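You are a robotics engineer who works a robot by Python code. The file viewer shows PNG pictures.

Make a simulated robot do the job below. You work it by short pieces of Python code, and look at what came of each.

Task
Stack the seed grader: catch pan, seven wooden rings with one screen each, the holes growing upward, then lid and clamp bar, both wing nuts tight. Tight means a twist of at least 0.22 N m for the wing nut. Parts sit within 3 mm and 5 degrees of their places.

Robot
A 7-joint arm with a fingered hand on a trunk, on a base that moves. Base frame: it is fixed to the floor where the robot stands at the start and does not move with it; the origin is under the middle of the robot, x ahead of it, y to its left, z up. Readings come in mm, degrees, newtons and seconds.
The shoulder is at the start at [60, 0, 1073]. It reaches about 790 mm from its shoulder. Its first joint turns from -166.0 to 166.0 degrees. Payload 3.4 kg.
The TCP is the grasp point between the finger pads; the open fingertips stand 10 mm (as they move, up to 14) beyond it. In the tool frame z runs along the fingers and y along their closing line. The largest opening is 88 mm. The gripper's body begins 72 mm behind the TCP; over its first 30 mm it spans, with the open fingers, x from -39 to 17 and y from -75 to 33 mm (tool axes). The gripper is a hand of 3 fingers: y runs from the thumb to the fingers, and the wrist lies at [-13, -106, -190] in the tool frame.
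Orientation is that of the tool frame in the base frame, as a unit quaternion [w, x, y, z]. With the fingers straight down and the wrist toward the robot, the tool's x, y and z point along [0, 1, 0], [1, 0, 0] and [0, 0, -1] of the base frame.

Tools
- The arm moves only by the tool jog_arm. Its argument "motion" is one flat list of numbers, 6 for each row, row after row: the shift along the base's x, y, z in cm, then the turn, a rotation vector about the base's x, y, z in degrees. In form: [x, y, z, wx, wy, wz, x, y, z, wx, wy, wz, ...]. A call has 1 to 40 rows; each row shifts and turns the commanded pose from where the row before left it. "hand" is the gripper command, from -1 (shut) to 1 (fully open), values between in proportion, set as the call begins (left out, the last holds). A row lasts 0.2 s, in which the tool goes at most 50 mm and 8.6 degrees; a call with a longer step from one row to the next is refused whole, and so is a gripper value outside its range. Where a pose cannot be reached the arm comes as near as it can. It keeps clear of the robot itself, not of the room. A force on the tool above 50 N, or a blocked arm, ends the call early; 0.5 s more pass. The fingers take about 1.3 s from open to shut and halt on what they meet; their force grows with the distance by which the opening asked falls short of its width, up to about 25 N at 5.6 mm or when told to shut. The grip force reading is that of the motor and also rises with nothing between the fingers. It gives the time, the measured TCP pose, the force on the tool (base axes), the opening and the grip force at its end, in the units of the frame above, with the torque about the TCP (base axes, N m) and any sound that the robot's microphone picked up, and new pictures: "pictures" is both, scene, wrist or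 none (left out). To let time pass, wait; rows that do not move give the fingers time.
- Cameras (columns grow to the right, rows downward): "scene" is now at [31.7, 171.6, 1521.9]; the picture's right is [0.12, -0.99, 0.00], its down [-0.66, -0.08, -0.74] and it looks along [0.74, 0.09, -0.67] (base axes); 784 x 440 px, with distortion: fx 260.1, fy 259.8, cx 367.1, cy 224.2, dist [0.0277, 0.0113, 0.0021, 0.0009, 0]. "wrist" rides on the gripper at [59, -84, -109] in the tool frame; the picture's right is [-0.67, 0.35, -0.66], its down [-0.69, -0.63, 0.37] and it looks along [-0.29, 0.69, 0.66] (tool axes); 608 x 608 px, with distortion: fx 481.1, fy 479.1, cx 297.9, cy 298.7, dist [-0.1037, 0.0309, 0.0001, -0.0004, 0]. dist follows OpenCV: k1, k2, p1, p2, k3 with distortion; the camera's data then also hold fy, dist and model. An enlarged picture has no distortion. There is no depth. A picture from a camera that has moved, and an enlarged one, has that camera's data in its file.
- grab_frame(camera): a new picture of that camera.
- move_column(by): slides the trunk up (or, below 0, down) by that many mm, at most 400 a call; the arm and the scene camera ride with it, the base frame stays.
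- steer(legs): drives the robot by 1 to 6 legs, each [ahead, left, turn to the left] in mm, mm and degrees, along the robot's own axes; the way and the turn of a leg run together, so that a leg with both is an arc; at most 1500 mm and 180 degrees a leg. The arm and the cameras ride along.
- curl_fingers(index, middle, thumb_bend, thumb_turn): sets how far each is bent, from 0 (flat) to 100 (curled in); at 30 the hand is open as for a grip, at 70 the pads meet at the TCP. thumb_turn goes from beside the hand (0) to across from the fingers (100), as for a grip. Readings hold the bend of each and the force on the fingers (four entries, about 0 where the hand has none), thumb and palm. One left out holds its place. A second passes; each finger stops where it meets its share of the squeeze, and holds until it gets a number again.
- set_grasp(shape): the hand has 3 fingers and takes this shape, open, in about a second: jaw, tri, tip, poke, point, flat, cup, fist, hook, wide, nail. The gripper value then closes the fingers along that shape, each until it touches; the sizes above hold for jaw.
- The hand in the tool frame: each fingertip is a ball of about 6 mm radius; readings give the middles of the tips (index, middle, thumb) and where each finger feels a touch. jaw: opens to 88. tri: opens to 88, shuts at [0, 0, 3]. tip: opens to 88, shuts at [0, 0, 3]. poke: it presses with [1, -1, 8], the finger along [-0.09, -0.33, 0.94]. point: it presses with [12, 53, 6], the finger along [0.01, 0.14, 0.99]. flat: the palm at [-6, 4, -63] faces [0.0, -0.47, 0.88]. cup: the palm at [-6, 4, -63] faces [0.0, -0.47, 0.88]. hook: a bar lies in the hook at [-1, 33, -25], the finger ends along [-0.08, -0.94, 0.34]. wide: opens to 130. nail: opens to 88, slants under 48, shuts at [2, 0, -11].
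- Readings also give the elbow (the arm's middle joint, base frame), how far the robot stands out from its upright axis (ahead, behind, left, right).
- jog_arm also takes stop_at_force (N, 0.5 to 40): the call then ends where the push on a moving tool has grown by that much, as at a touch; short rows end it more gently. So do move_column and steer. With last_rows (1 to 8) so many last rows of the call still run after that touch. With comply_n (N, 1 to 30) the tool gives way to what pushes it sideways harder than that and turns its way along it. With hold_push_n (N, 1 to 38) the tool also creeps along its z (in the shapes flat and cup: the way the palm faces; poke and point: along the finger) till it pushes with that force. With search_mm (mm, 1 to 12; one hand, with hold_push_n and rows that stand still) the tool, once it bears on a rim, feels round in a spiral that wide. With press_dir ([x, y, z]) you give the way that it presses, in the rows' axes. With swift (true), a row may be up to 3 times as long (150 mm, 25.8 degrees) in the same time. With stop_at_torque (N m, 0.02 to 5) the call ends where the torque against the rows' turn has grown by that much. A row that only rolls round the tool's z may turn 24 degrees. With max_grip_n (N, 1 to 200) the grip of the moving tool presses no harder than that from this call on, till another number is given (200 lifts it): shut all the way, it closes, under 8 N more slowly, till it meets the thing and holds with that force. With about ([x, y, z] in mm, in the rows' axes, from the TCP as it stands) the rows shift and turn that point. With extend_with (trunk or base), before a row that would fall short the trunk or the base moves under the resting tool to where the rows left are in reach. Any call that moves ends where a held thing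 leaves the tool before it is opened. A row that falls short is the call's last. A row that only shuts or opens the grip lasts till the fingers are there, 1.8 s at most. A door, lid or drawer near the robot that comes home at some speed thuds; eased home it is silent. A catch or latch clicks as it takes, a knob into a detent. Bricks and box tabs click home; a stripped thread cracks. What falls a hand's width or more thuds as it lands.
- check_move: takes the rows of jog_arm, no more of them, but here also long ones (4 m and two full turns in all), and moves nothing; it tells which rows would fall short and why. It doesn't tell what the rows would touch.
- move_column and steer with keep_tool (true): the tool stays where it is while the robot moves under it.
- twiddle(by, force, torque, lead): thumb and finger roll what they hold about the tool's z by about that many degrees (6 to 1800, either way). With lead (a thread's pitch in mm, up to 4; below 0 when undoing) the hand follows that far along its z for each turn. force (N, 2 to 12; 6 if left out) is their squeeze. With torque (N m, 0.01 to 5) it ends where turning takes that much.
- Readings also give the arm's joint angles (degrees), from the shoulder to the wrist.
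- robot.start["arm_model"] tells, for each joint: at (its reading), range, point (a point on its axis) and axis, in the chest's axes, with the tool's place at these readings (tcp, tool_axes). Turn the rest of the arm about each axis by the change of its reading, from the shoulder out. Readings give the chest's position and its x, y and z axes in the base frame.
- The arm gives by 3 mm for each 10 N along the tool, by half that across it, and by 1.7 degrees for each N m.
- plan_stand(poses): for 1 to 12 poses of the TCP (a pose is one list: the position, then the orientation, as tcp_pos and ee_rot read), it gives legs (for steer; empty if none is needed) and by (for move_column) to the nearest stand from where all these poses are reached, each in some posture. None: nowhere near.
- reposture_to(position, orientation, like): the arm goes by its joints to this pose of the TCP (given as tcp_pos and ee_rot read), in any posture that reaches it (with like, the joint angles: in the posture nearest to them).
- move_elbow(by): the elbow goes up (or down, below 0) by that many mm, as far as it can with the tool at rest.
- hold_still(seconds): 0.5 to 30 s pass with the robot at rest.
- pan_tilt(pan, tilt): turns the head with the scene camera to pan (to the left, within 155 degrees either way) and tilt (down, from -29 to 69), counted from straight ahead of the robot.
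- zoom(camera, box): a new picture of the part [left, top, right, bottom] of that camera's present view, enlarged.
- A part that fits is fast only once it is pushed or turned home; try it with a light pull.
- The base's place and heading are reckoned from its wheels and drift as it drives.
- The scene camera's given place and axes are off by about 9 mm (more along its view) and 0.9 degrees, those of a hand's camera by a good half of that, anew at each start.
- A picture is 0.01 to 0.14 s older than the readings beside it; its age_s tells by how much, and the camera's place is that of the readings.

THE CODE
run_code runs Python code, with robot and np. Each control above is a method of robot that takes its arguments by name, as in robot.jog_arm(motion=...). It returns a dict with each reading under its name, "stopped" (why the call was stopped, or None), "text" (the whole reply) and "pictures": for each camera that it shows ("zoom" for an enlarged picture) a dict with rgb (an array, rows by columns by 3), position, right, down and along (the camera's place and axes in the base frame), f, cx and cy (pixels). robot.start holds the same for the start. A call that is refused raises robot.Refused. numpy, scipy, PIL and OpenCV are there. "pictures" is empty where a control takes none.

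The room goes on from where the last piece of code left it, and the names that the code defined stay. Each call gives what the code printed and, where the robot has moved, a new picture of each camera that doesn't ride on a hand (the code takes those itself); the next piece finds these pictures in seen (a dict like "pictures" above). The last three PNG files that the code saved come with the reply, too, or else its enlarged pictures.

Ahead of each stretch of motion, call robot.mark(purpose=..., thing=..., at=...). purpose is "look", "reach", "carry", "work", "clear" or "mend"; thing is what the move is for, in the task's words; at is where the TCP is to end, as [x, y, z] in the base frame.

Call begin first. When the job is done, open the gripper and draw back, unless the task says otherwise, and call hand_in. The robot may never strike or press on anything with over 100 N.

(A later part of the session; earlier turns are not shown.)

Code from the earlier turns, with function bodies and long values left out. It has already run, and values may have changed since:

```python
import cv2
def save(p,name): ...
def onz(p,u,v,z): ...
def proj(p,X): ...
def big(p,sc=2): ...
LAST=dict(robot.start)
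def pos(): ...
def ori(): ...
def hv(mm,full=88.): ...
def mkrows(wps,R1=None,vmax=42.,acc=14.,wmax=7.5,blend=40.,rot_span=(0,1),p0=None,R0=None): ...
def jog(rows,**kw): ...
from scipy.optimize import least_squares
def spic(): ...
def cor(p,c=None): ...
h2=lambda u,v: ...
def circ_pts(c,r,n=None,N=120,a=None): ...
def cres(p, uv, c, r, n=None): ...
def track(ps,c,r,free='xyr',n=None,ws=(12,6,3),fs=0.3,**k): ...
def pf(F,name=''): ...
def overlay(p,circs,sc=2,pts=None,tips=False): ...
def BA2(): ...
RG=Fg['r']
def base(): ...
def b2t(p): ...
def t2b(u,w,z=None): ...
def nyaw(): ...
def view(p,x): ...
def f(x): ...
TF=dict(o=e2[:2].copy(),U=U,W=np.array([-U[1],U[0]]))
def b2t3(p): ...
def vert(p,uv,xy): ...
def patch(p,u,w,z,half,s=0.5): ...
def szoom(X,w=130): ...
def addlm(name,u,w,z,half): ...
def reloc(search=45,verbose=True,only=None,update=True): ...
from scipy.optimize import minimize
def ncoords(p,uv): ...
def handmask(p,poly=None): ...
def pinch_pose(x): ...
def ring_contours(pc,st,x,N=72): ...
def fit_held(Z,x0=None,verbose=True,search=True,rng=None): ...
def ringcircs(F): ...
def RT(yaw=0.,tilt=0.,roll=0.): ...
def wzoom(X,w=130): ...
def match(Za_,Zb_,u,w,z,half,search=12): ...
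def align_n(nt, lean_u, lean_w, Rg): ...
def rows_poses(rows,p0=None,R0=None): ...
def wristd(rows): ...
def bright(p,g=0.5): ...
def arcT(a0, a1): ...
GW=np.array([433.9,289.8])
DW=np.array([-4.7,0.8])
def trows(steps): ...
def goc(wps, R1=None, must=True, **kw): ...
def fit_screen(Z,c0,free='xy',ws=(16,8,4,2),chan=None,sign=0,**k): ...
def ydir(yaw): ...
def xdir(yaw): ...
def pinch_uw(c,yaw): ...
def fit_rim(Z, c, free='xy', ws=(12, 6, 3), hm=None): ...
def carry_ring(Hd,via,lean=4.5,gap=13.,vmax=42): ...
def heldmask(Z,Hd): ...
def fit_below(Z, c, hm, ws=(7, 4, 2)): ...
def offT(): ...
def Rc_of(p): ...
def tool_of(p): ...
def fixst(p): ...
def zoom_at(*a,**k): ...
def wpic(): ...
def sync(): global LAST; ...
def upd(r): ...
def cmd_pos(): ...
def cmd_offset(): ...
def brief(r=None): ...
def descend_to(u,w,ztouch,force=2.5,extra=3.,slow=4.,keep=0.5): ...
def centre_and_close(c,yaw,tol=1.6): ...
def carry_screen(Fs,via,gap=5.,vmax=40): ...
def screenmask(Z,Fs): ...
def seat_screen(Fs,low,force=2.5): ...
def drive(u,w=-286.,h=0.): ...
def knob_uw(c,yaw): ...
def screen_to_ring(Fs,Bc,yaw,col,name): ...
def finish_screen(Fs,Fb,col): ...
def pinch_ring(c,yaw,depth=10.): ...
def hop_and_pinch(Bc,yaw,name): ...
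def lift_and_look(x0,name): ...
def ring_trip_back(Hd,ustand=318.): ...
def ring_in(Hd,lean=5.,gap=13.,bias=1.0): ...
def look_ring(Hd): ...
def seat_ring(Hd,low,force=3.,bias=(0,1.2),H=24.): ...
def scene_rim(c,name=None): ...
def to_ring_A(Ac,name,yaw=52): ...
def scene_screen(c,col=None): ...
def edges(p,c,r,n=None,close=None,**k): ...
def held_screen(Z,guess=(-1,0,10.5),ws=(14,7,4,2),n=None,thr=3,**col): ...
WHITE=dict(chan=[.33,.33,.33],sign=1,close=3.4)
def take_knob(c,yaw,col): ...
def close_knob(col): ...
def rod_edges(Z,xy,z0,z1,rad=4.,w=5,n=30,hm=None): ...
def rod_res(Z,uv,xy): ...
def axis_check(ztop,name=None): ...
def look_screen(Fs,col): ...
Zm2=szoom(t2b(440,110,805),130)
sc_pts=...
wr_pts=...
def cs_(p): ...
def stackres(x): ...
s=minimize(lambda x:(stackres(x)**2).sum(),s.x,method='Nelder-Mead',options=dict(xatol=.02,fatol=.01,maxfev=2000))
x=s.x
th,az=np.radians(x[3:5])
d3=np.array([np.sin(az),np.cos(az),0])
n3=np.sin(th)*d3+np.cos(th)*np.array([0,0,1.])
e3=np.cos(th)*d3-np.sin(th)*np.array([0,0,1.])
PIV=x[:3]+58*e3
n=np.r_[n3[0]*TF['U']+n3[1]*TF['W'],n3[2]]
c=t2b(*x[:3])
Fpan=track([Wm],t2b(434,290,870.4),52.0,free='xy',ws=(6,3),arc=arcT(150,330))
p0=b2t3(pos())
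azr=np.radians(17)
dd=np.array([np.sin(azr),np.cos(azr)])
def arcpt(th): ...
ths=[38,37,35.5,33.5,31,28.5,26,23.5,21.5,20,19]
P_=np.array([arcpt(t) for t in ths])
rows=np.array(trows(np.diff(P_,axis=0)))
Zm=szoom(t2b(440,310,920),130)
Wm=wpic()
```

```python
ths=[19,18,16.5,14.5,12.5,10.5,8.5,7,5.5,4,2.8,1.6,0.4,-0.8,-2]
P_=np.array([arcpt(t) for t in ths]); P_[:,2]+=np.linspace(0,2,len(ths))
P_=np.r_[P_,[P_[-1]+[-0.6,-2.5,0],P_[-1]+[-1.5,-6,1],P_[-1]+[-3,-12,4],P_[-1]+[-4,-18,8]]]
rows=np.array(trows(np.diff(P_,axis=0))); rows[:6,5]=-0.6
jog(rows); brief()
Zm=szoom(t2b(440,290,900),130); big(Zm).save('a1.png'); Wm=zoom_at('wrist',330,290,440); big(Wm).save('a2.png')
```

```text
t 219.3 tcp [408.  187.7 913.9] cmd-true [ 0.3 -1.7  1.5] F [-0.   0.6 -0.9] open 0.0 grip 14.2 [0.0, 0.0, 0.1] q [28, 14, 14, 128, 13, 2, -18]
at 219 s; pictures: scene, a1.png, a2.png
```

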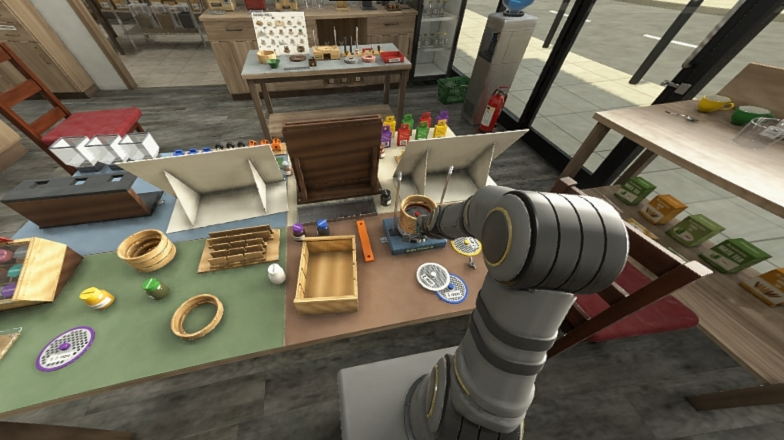

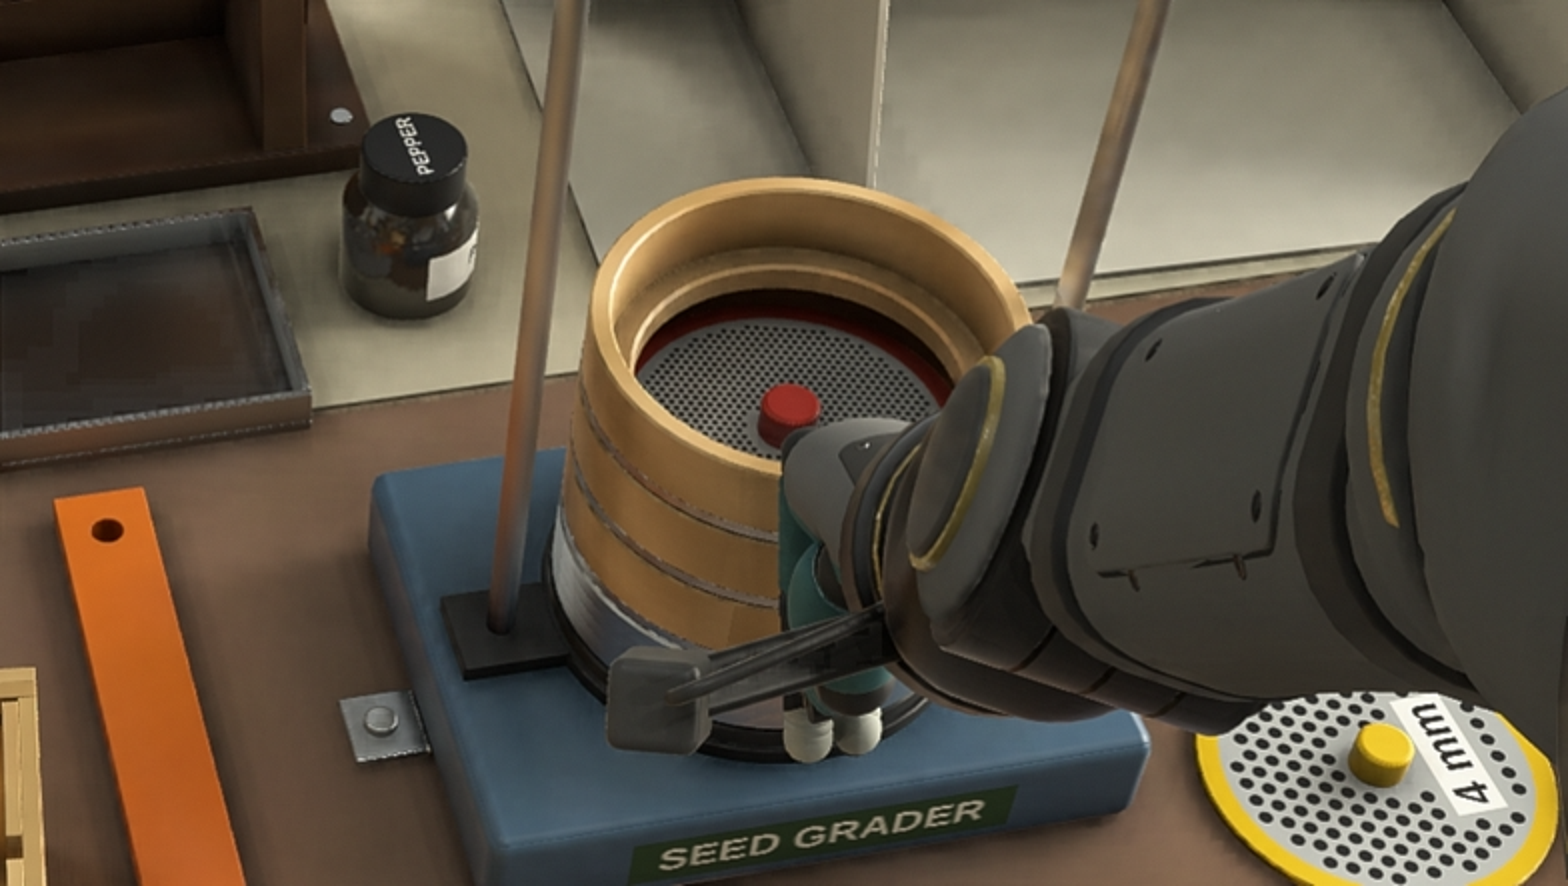

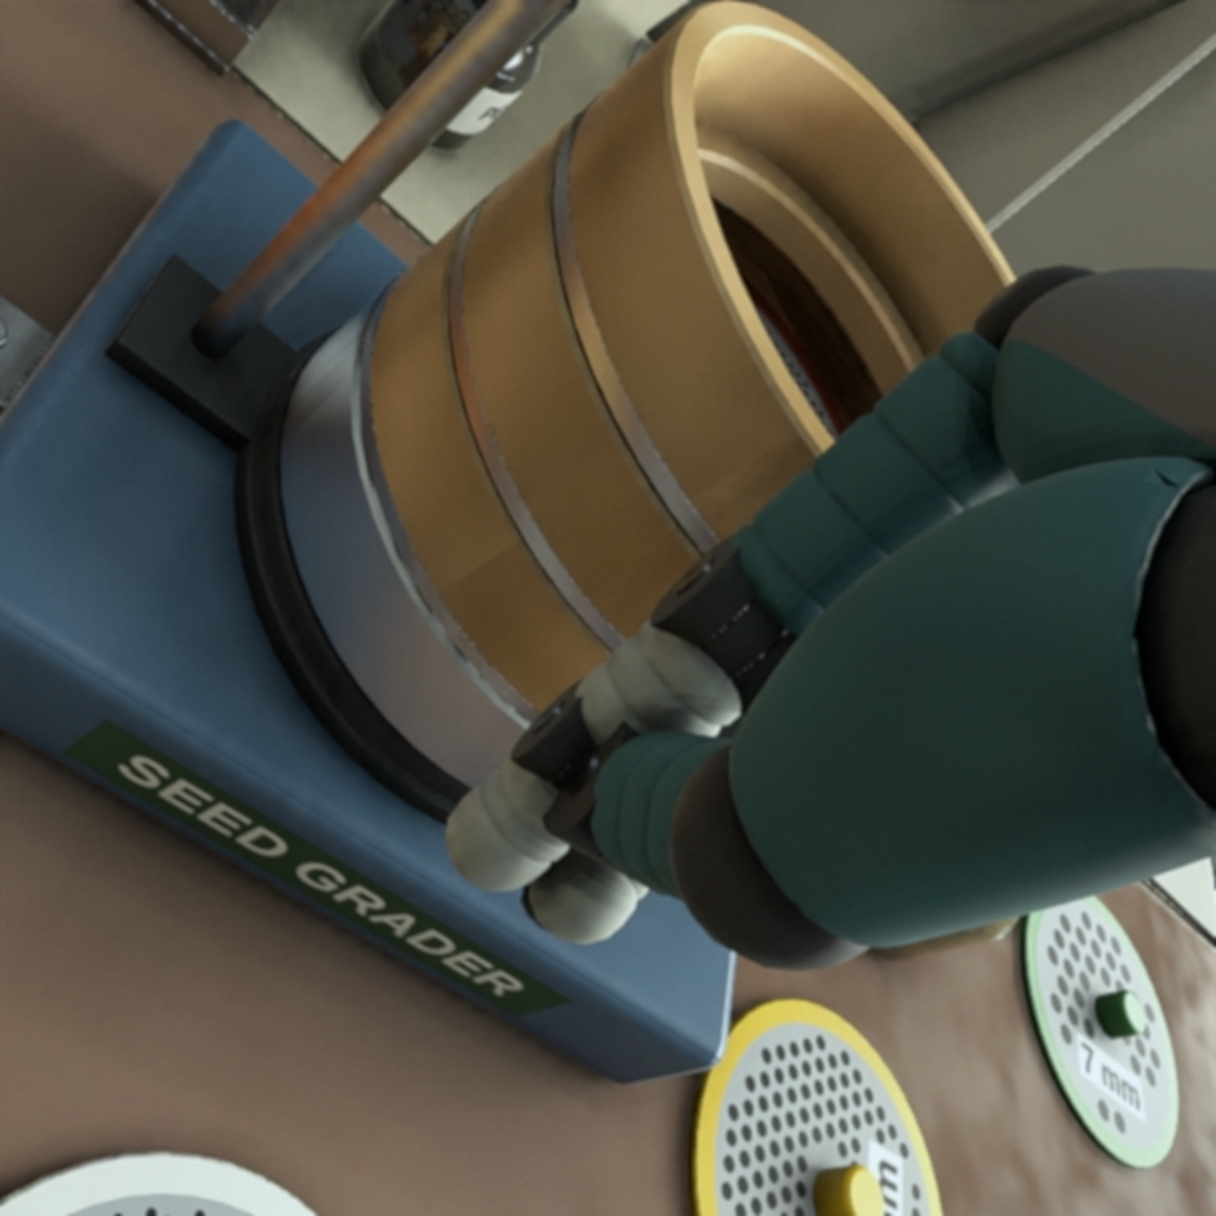

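```python
def rim_pose(Zs,c,hms=None,ws=(14,7,3,2)):
    x=np.r_[c,0,0.]
    for w in ws:
        obs=[]
        for i,Z in enumerate(Zs):
            pc=cs_(Z); d=x[:2]-pc['position'][:2]; a=np.degrees(np.arctan2(d[1],d[0])); n=np.r_[x[3:],1.]
            for r_,arc in ((57.8,(a-100,a+100)),(52.0,(a+110,a+250))):
                o=edges(pc,x[:3],r_,n,w=w,arc=arc,thr=3)
                if hms and hms[i] is not None and len(o): o=o[~hms[i][o[:,1].astype(int),o[:,0].astype(int)]]
                if len(o): obs.append((pc,o,r_))
        s=least_squares(lambda y:np.concatenate([cres(pc,o,y[:3]-[0,0,.3*(r_>55)],r_,np.r_[y[3:],1.]) for pc,o,r_ in obs]),x,loss='cauchy',f_scale=0.3); x=s.x
    print('rim',b2t3(x[:3]),'lean u,w',np.degrees([x[3:]@TF['U'],x[3:]@TF['W']]),'med %.2f inl %.2f N %d'%(np.median(np.abs(s.fun)),np.mean(np.abs(s.fun)<.5),len(s.fun)))
    return dict(c=x[:3],r=52.,n=np.r_[x[3:],1.])
hm_s=np.zeros(Zm['rgb'].shape[:2],np.uint8); cv2.fillPoly(hm_s,[(np.array([(770,420),(930,400),(1030,300),(1568,200),(1568,886),(600,886),(770,600)])/2).astype(np.int32)],1)
hm_w=np.zeros((608,608),np.uint8); cv2.fillPoly(hm_w,[(np.array([(430,820),(640,580),(800,440),(1000,250),(1216,250),(1216,1000),(500,950)])/2).astype(np.int32)],1)
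Ft=rim_pose([Zm,Wm],t2b(438,293,942.4),[hm_s>0,hm_w>0])
def wall_offsets(Z,zs,hm=None,c0=(435,290.5)):
    # each ring's centre from the top edge of its metal band (3 mm over its foot)
    pc=cs_(Z); out=[]
    for z in zs:
        c=t2b(*c0,z+3.1); d=c[:2]-pc['position'][:2]; a=np.degrees(np.arctan2(d[1],d[0]))
        for w in (6,3,2):
            o=edges(pc,c,58.1,w=w,arc=(a+110,a+250),thr=2,chan=[1,0,-1],sign=-1)
            if hm is not None and len(o): o=o[~hm[o[:,1].astype(int),o[:,0].astype(int)]]
            s=least_squares(lambda y:cres(pc,o,np.r_[y,c[2]],58.1),c[:2],loss='cauchy',f_scale=0.3); c[:2]=s.x
        print('  ring foot z %.0f'%z,b2t(c),'N',len(o),'med %.2f'%np.median(np.abs(s.fun))); out.append(dict(c=c,r=58.1))
    return out
cs=wall_offsets(Wm,[870.4,894.4,918.4],hm_w>0,(437,292))
overlay(Wm,[Ft]+cs).save('a1.png')
Z2s=szoom(t2b(430,120,805),130); big(Z2s).save('a2.png')
c0=b2t3(onz(cor(Z2s),*h2(784,440),804)); print(c0)
```

```text
rim [436.91 291.95 941.79] lean u,w [ 0.05 -0.24] med 0.08 inl 0.99 N 175
  ring foot z 870 [435.7  292.78] N 47 med 0.08
  ring foot z 894 [436.49 293.18] N 43 med 0.07
  ring foot z 918 [436.87 294.01] N 36 med 0.07
[430.2  121.94 804.  ]
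at 219 s; pictures: a1.png, a2.png
```

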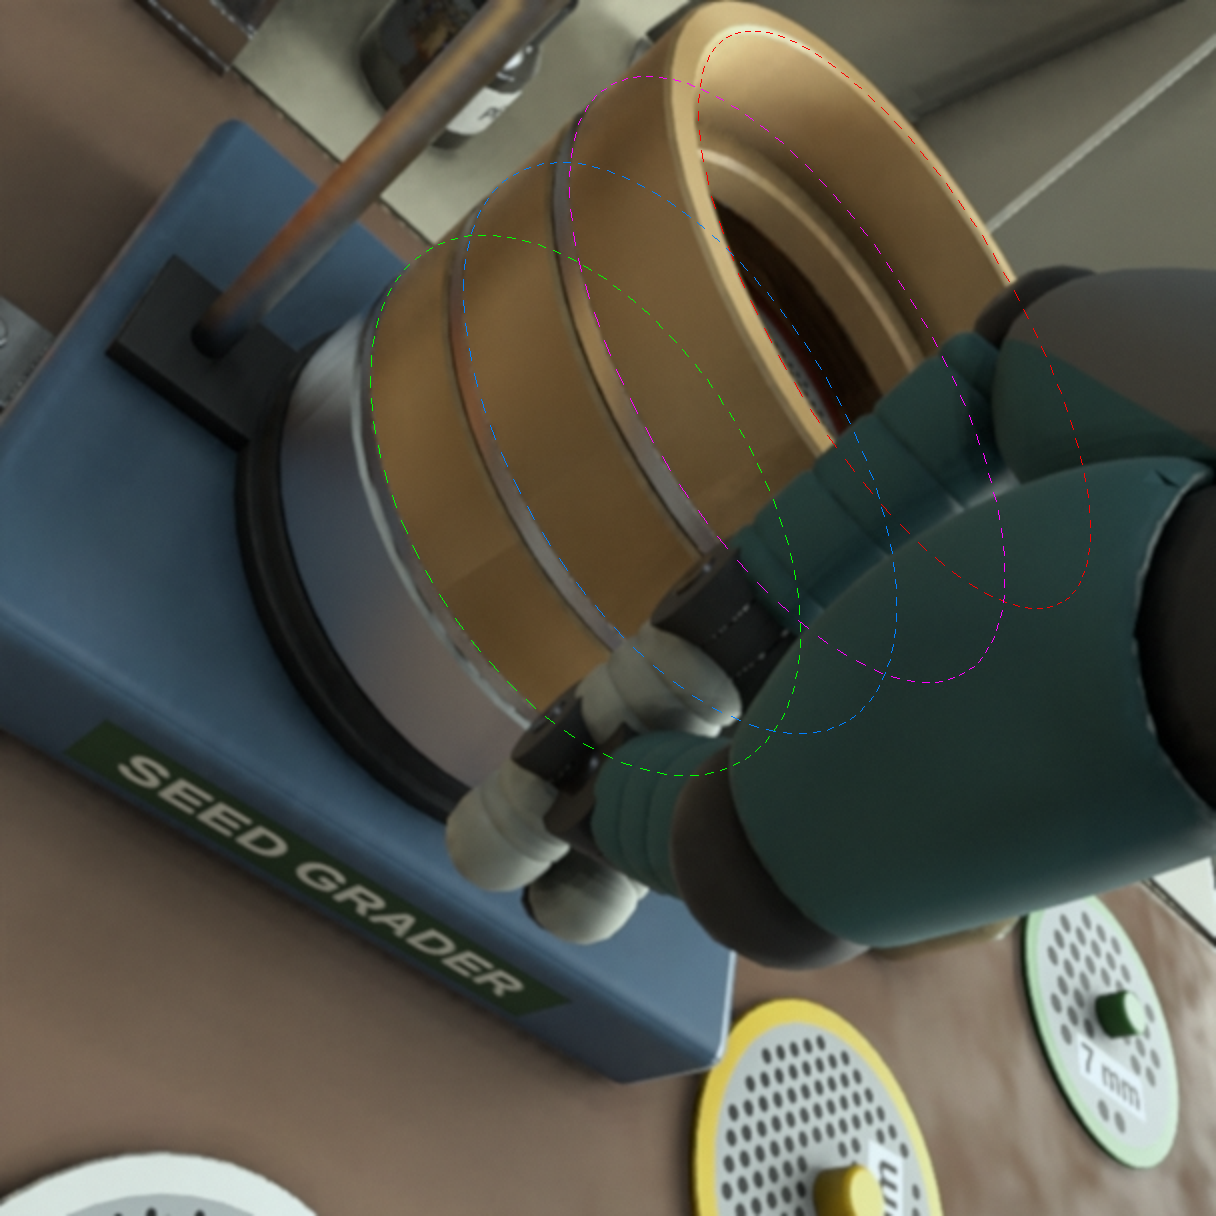

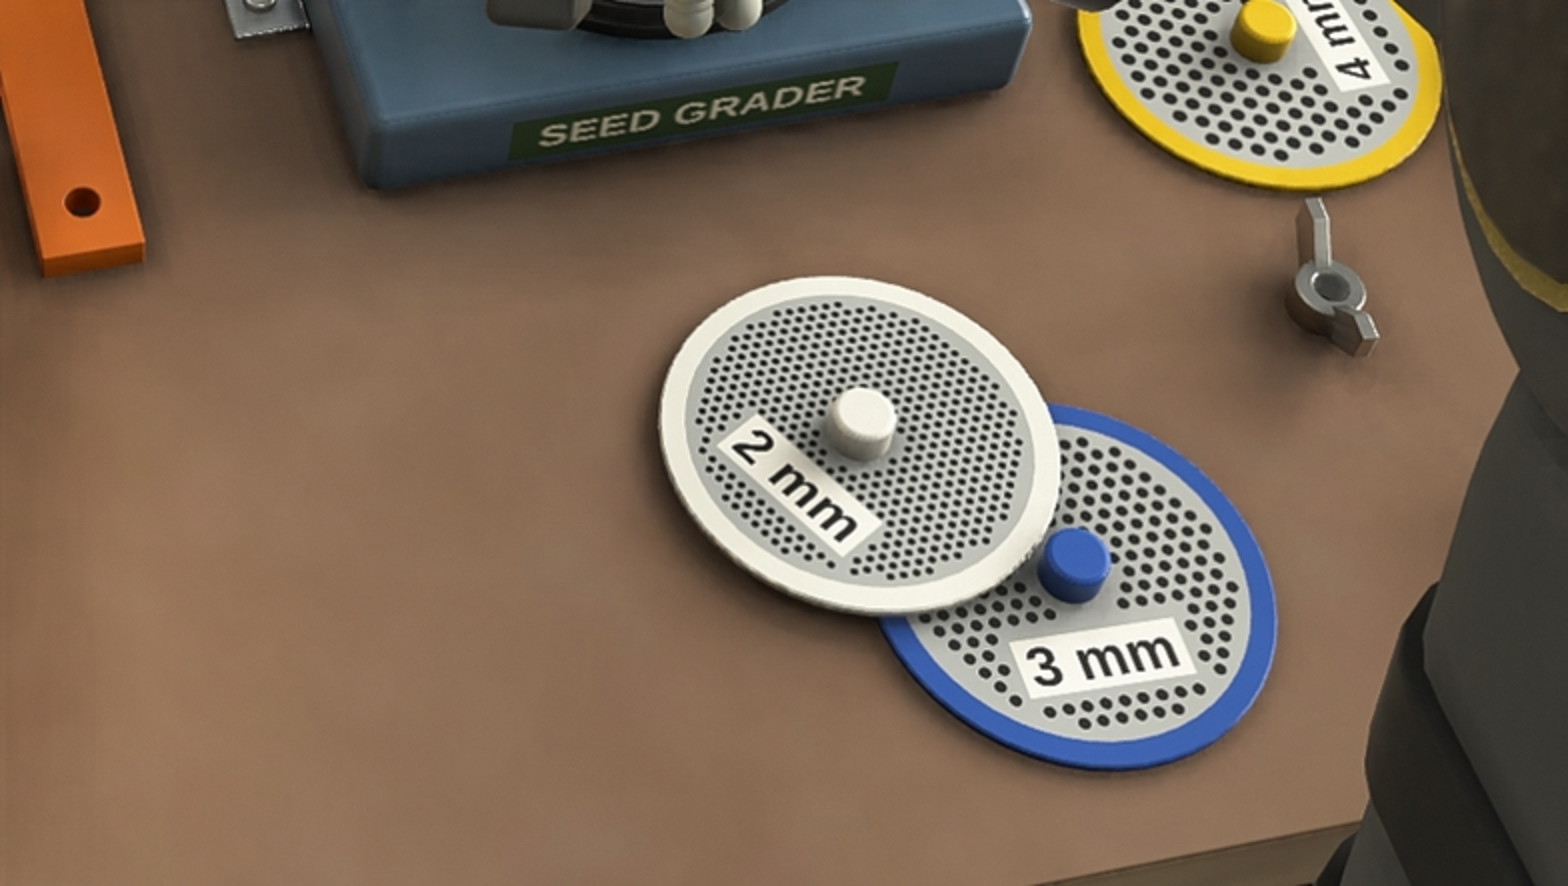

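```python
import inspect
S=spic(); big(S,2).save('a1.png')
Z=szoom(t2b(450,200,850),220); big(Z,2).save('a2.png')
Wp=wpic(); big(Wp,1).save('a3.png')
brief()
```

```text
t 219.3 tcp [408.  187.7 913.9] cmd-true [ 0.3 -1.7  1.5] F [-0.   0.6 -0.9] open 0.0 grip 14.2 [0.0, 0.0, 0.1] q [28, 14, 14, 128, 13, 2, -18]
at 219 s; pictures: scene, a1.png, a2.png, a3.png
```

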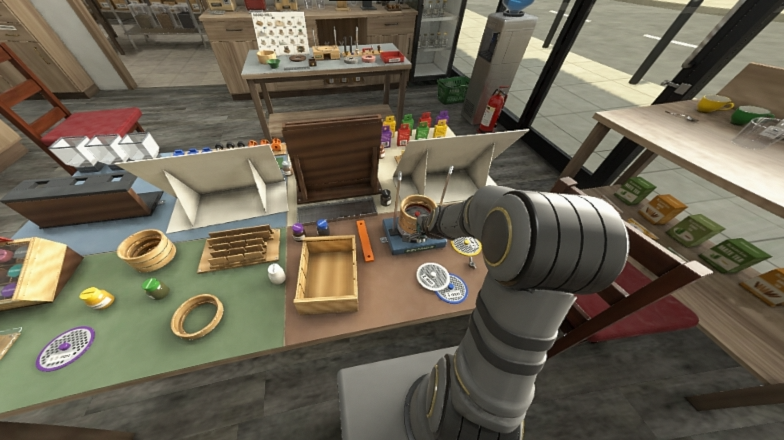

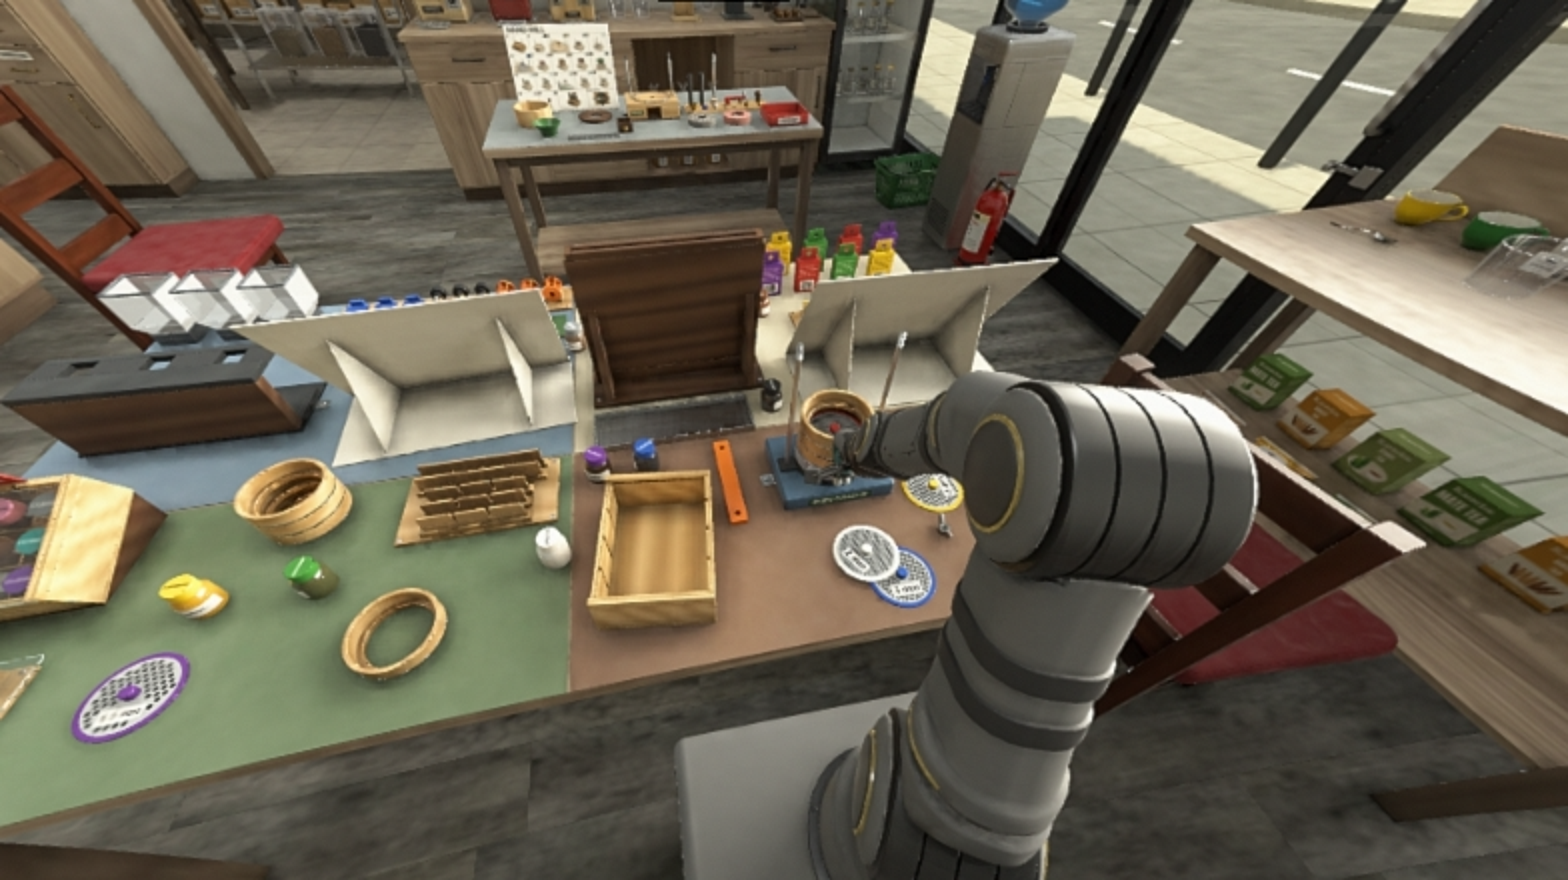

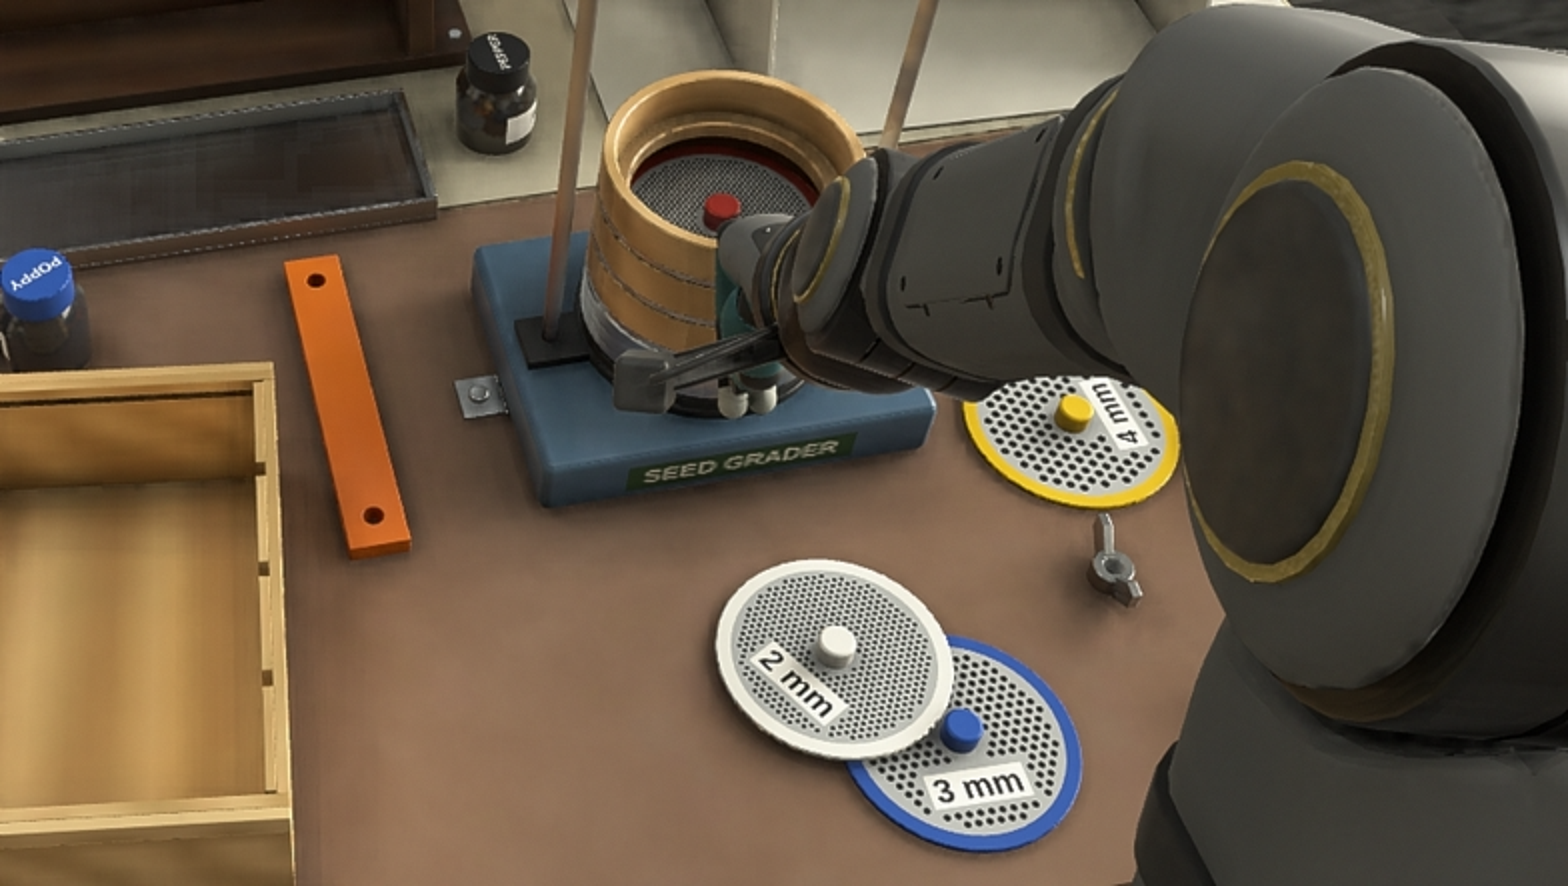

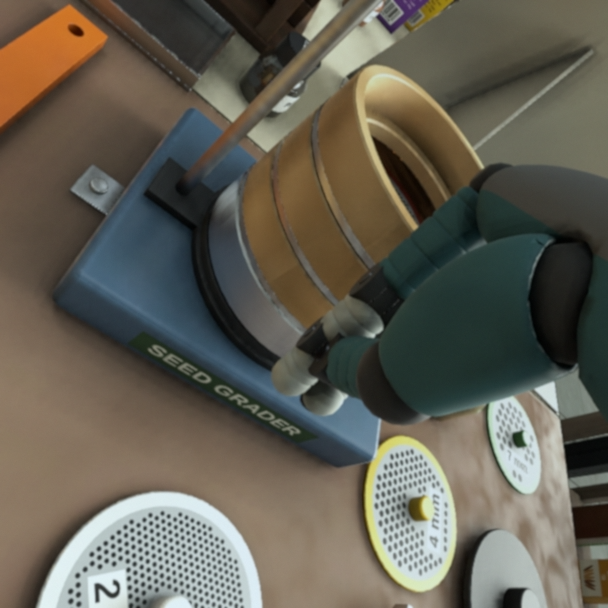

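```python
BLUE={'chan':[-0.5,-0.5,1],'sign':1}
Z=szoom(t2b(465,100,803),130)
F2=track([Z],t2b(452,119,804),RG,free='xyab',ws=(8,4,2),**WHITE); pf(F2); print(b2t3(F2['c']),np.degrees([F2['n'][:2]@TF['U'],F2['n'][:2]@TF['W']]))
F3=track([Z],t2b(492,66,802.4),RG,free='xy',ws=(14,8,4,2),**BLUE); pf(F3); print(b2t3(F3['c']))
overlay(Z,[F2,F3]).save('a1.png')
Zw=wpic()
Zw2=zoom_at('wrist',150,540,280)
F2w=track([Zw2],t2b(447,120,804),RG,free='xy',n=F2['n'],ws=(14,8,4,2),**WHITE); pf(F2w); print(b2t3(F2w['c']))
overlay(Zw2,[F2w]).save('a2.png')
print(b2t(base()), nyaw(), base())
R=ori(); print('tool y in table',R[:2,1]@TF['U'],R[:2,1]@TF['W'],R[2,1])
```

```text
c [1391.32 -411.01  804.  ] r 44.31 tilt [-2.86  1.34] med 0.12 inl 1.00 N 180
[449.3  119.84 804.  ] [-1.15  2.94]
 c [1450.92 -419.17  802.4 ] r 44.31 tilt [0. 0.] med 0.12 inl 1.00 N 124
[486.77  72.79 802.4 ]
 c [1387.6  -413.62  804.  ] r 44.31 tilt [-2.86  1.34] med 0.05 inl 1.00 N 87
[444.8  120.52 804.  ]
[ 310.47 -284.97] 133.66552628740976 [1570.4 -799.7  132.4]
tool y in table 0.20105860631000028 0.9794708610282927 0.014569462075697284
at 219 s; pictures: a1.png, a2.png
```

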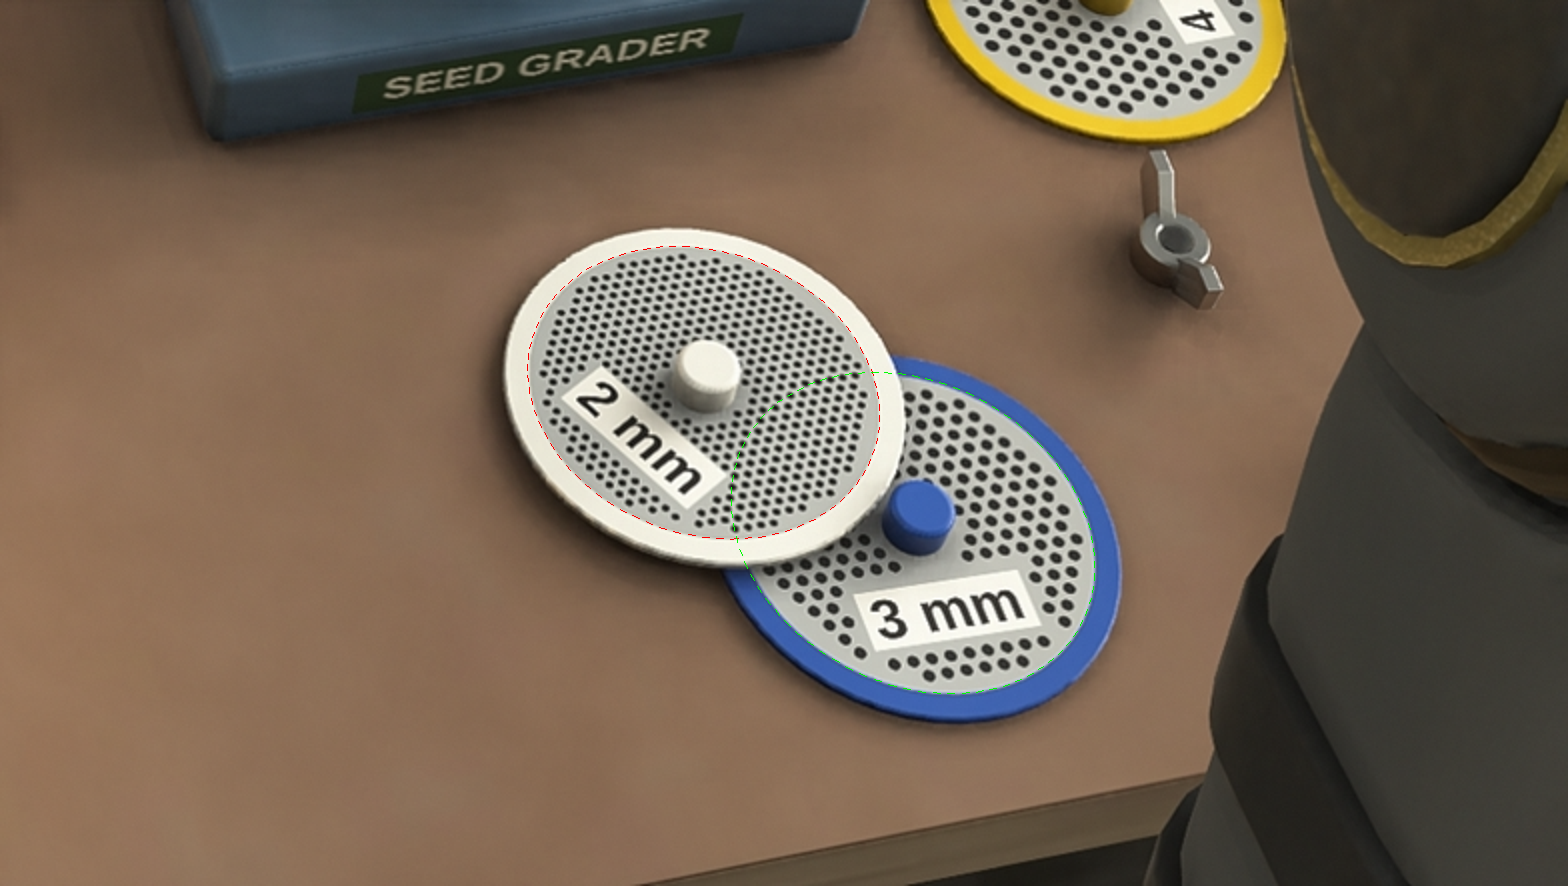

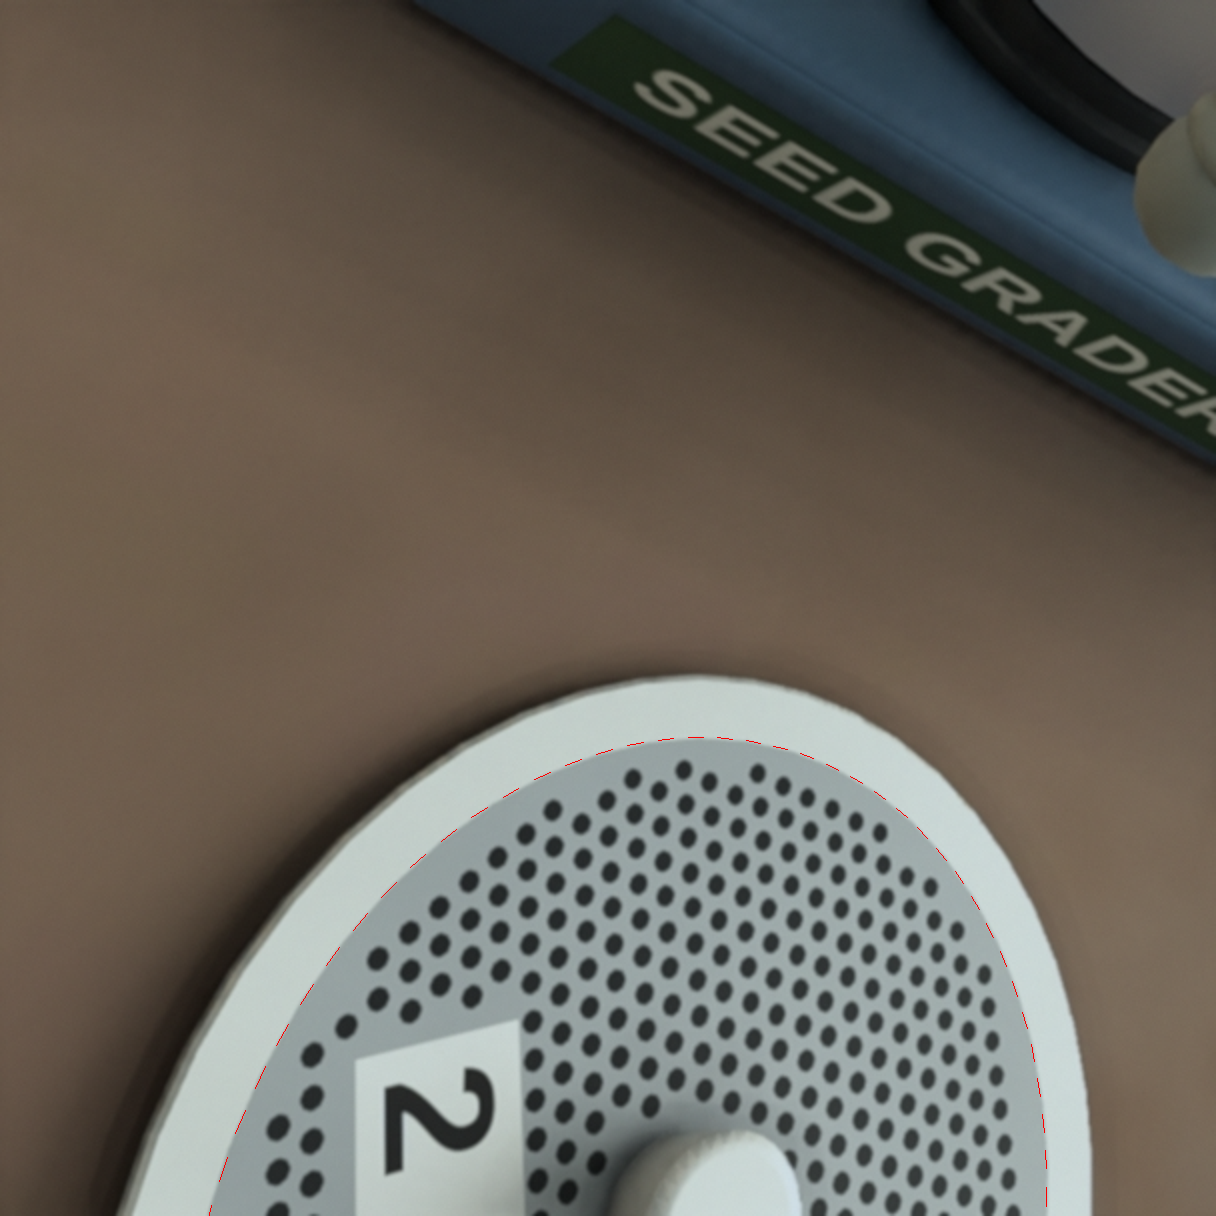

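```python
TOP=np.array([436.9,292.0,942.0])
def hand_pts(op):
    h=op/2+6; P=[]
    for x in (5,-9):
        for a,b in (((x,h,3),(x*1.3,min(h+18,62),-25)),((x*1.3,min(h+18,62),-25),(x*1.3,30,-62))):
            for t in np.linspace(0,1,4): P.append((*(np.array(a)*(1-t)+np.array(b)*t),7.5))
    for a,b in (((0,-h,3),(0,-min(h+18,57),-28)),((0,-min(h+18,57),-28),(-5,-45,-65))):
        for t in np.linspace(0,1,4): P.append((*(np.array(a)*(1-t)+np.array(b)*t),8.5))
    for x in (-29,7):
        for y in (-65,-35,-5,23):
            for z in (-82,-100): P.append((x,y,z,11))
    P+= [(59,-84,-109,26),(-13,-106,-190,50),(-13,-70,-140,42)]
    return np.array(P,float)
def obst():
    O={'stack':('c',TOP[0],TOP[1],58.,TOP[2]),'rodL':('c',GW[0]-74,GW[1],4.,1089.),'rodR':('c',GW[0]+74,GW[1],4.,1089.),
       'gbase':('b',341,527,220,360,835.),'box':('b',50,228,55,268,879.),'salt':('c',-27,206,22,860.),'oregano':('c',-358,225,22,860.),'turmeric':('c',-498,227,25,860.),'fennel':('c',619,320,22,860.),
       'rack':('b',-260,-10,250,360,880.)}
    O.update(OB_EXTRA); return O
OB_EXTRA={}
def sdist(Q,o):
    if o[0]=='c': dr=np.hypot(Q[:,0]-o[1],Q[:,1]-o[2])-o[3]; dz=Q[:,2]-o[4]
    else:
        a=np.maximum(o[1]-Q[:,0],Q[:,0]-o[2]); b=np.maximum(o[3]-Q[:,1],Q[:,1]-o[4]); dr=np.where((a>0)&(b>0),np.hypot(a,b),np.maximum(a,b)); dz=Q[:,2]-o[5]
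    return np.where((dr>0)&(dz>0),np.hypot(dr,dz),np.maximum(dr,dz))
def disc_pts(ct,nt,r,depth):
    return np.r_[circ_pts(ct,r,nt,N=36),circ_pts(ct-depth*nt,r,nt,N=36),circ_pts(ct-depth*nt,r*0.5,nt,N=12)]
def clearance(rows,op=35,held=None,skip=(),verbose=True):
    PS=[(pos()+cmd_offset(),ori())]+rows_poses(rows,p0=pos()+cmd_offset()); H=hand_pts(op)
    if held is not None: H=np.r_[H,np.c_[held,np.zeros(len(held))]]
    res={}
    for i,((p0,R0),(p1,R1)) in enumerate(zip(PS[:-1],PS[1:])):
        for t in np.linspace(0,1,6):
            X=(p0+H[:,:3]@R0.T)*(1-t)+(p1+H[:,:3]@R1.T)*t; d=X[:,:2]-TF['o']; Q=np.c_[d@TF['U'],d@TF['W'],X[:,2]]
            for n,o in obst().items():
                if n in skip: continue
                s=sdist(Q,o)-H[:,3]; k=s.argmin()
                if n not in res or s[k]<res[n][0]: res[n]=(s[k],i,k)
    out={n:v for n,v in res.items() if v[0]<25}
    if verbose: print('clearance (%d rows):'%len(rows),', '.join('%s %.1f (row %d, pt %d)'%(n,*v) for n,v in sorted(out.items(),key=lambda x:x[1][0])))
    return min([v[0] for v in res.values()])
def gos(wps,R1=None,op=35,held=None,need=4.,skip=(),dry=False,**kw):
    if np.ndim(wps)==1: wps=[wps]
    mk={k:kw[k] for k in ('vmax','acc','wmax','blend','rot_span') if k in kw}
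    rows=mkrows(wps,R1,p0=pos()+cmd_offset(),**mk); c=clearance(rows,op,held,skip)
    if dry:
        rr=rows
        while len(rr)>40:
            if len(rr)%2: rr=np.r_[rr,np.zeros((1,6))]
            rr=rr[0::2]+rr[1::2]
        print(robot.check_move(motion=[float(x) for x in rr.ravel()])['text'].split('\n')[0]); wd=wristd(rows); print('wrist distance',wd.min(),wd.max()); return rows
    assert c>need,'too close'
    return goc(wps,R1,**kw)
c2=np.array([444.8,120.5,805.]); yaw=-11
pu=knob_uw(c2,yaw)
rows=gos([t2b(420,150,905),t2b(*pu,870),t2b(*pu,820.3)],RT(yaw),vmax=30,acc=8,blend=[20,25],dry=True)
```

```text
clearance (8 rows): stack 3.2 (row 0, pt 11)
every row is in reach
wrist distance 272.0 313.0
at 219 s; pictures: scene
```

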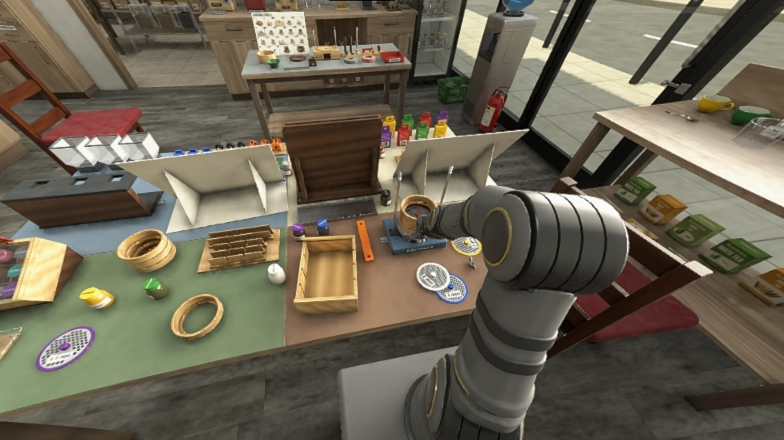

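```python
robot.mark(purpose='mend',thing='2 mm screen (fallen on the table)',at=[float(x) for x in t2b(*pu,815.5)])
gos([t2b(420,150,905),t2b(*pu,870),t2b(*pu,820.3)],RT(yaw),vmax=30,acc=8,blend=[20,25],need=2,hand=hv(35,130)); brief()
Z=zoom_at('wrist',280,390,400); F=track([Z],t2b(*c2),RG,free='xyzab',ws=(14,7,3,2),thr=2,n=F2['n'],**WHITE); pf(F); print(b2t3(F['c']),np.degrees([F['n'][:2]@TF['U'],F['n'][:2]@TF['W']]),ori().T@(F['c']-pos()))
overlay(Z,[F],tips=True).save('a1.png')
```

```text
clearance (8 rows): stack 3.2 (row 0, pt 11)
t 221.2 tcp [444.4 119.9 819.3] cmd-true [ 0.1 -0.3  0.9] F [0.3 0.8 0.1] open 19.1 grip 0.1 [0.1, 0.1, 0.0] q [60, 30, 33, 137, 3, -17, -29] 
 c [1387.47 -414.77  804.1 ] r 44.31 tilt [-2.91  0.75] med 0.01 inl 1.00 N 146
[443.91 119.78 804.1 ] [-1.59  2.55] [ 0.38 -0.11 15.18]
at 221 s; pictures: scene, a1.png
```

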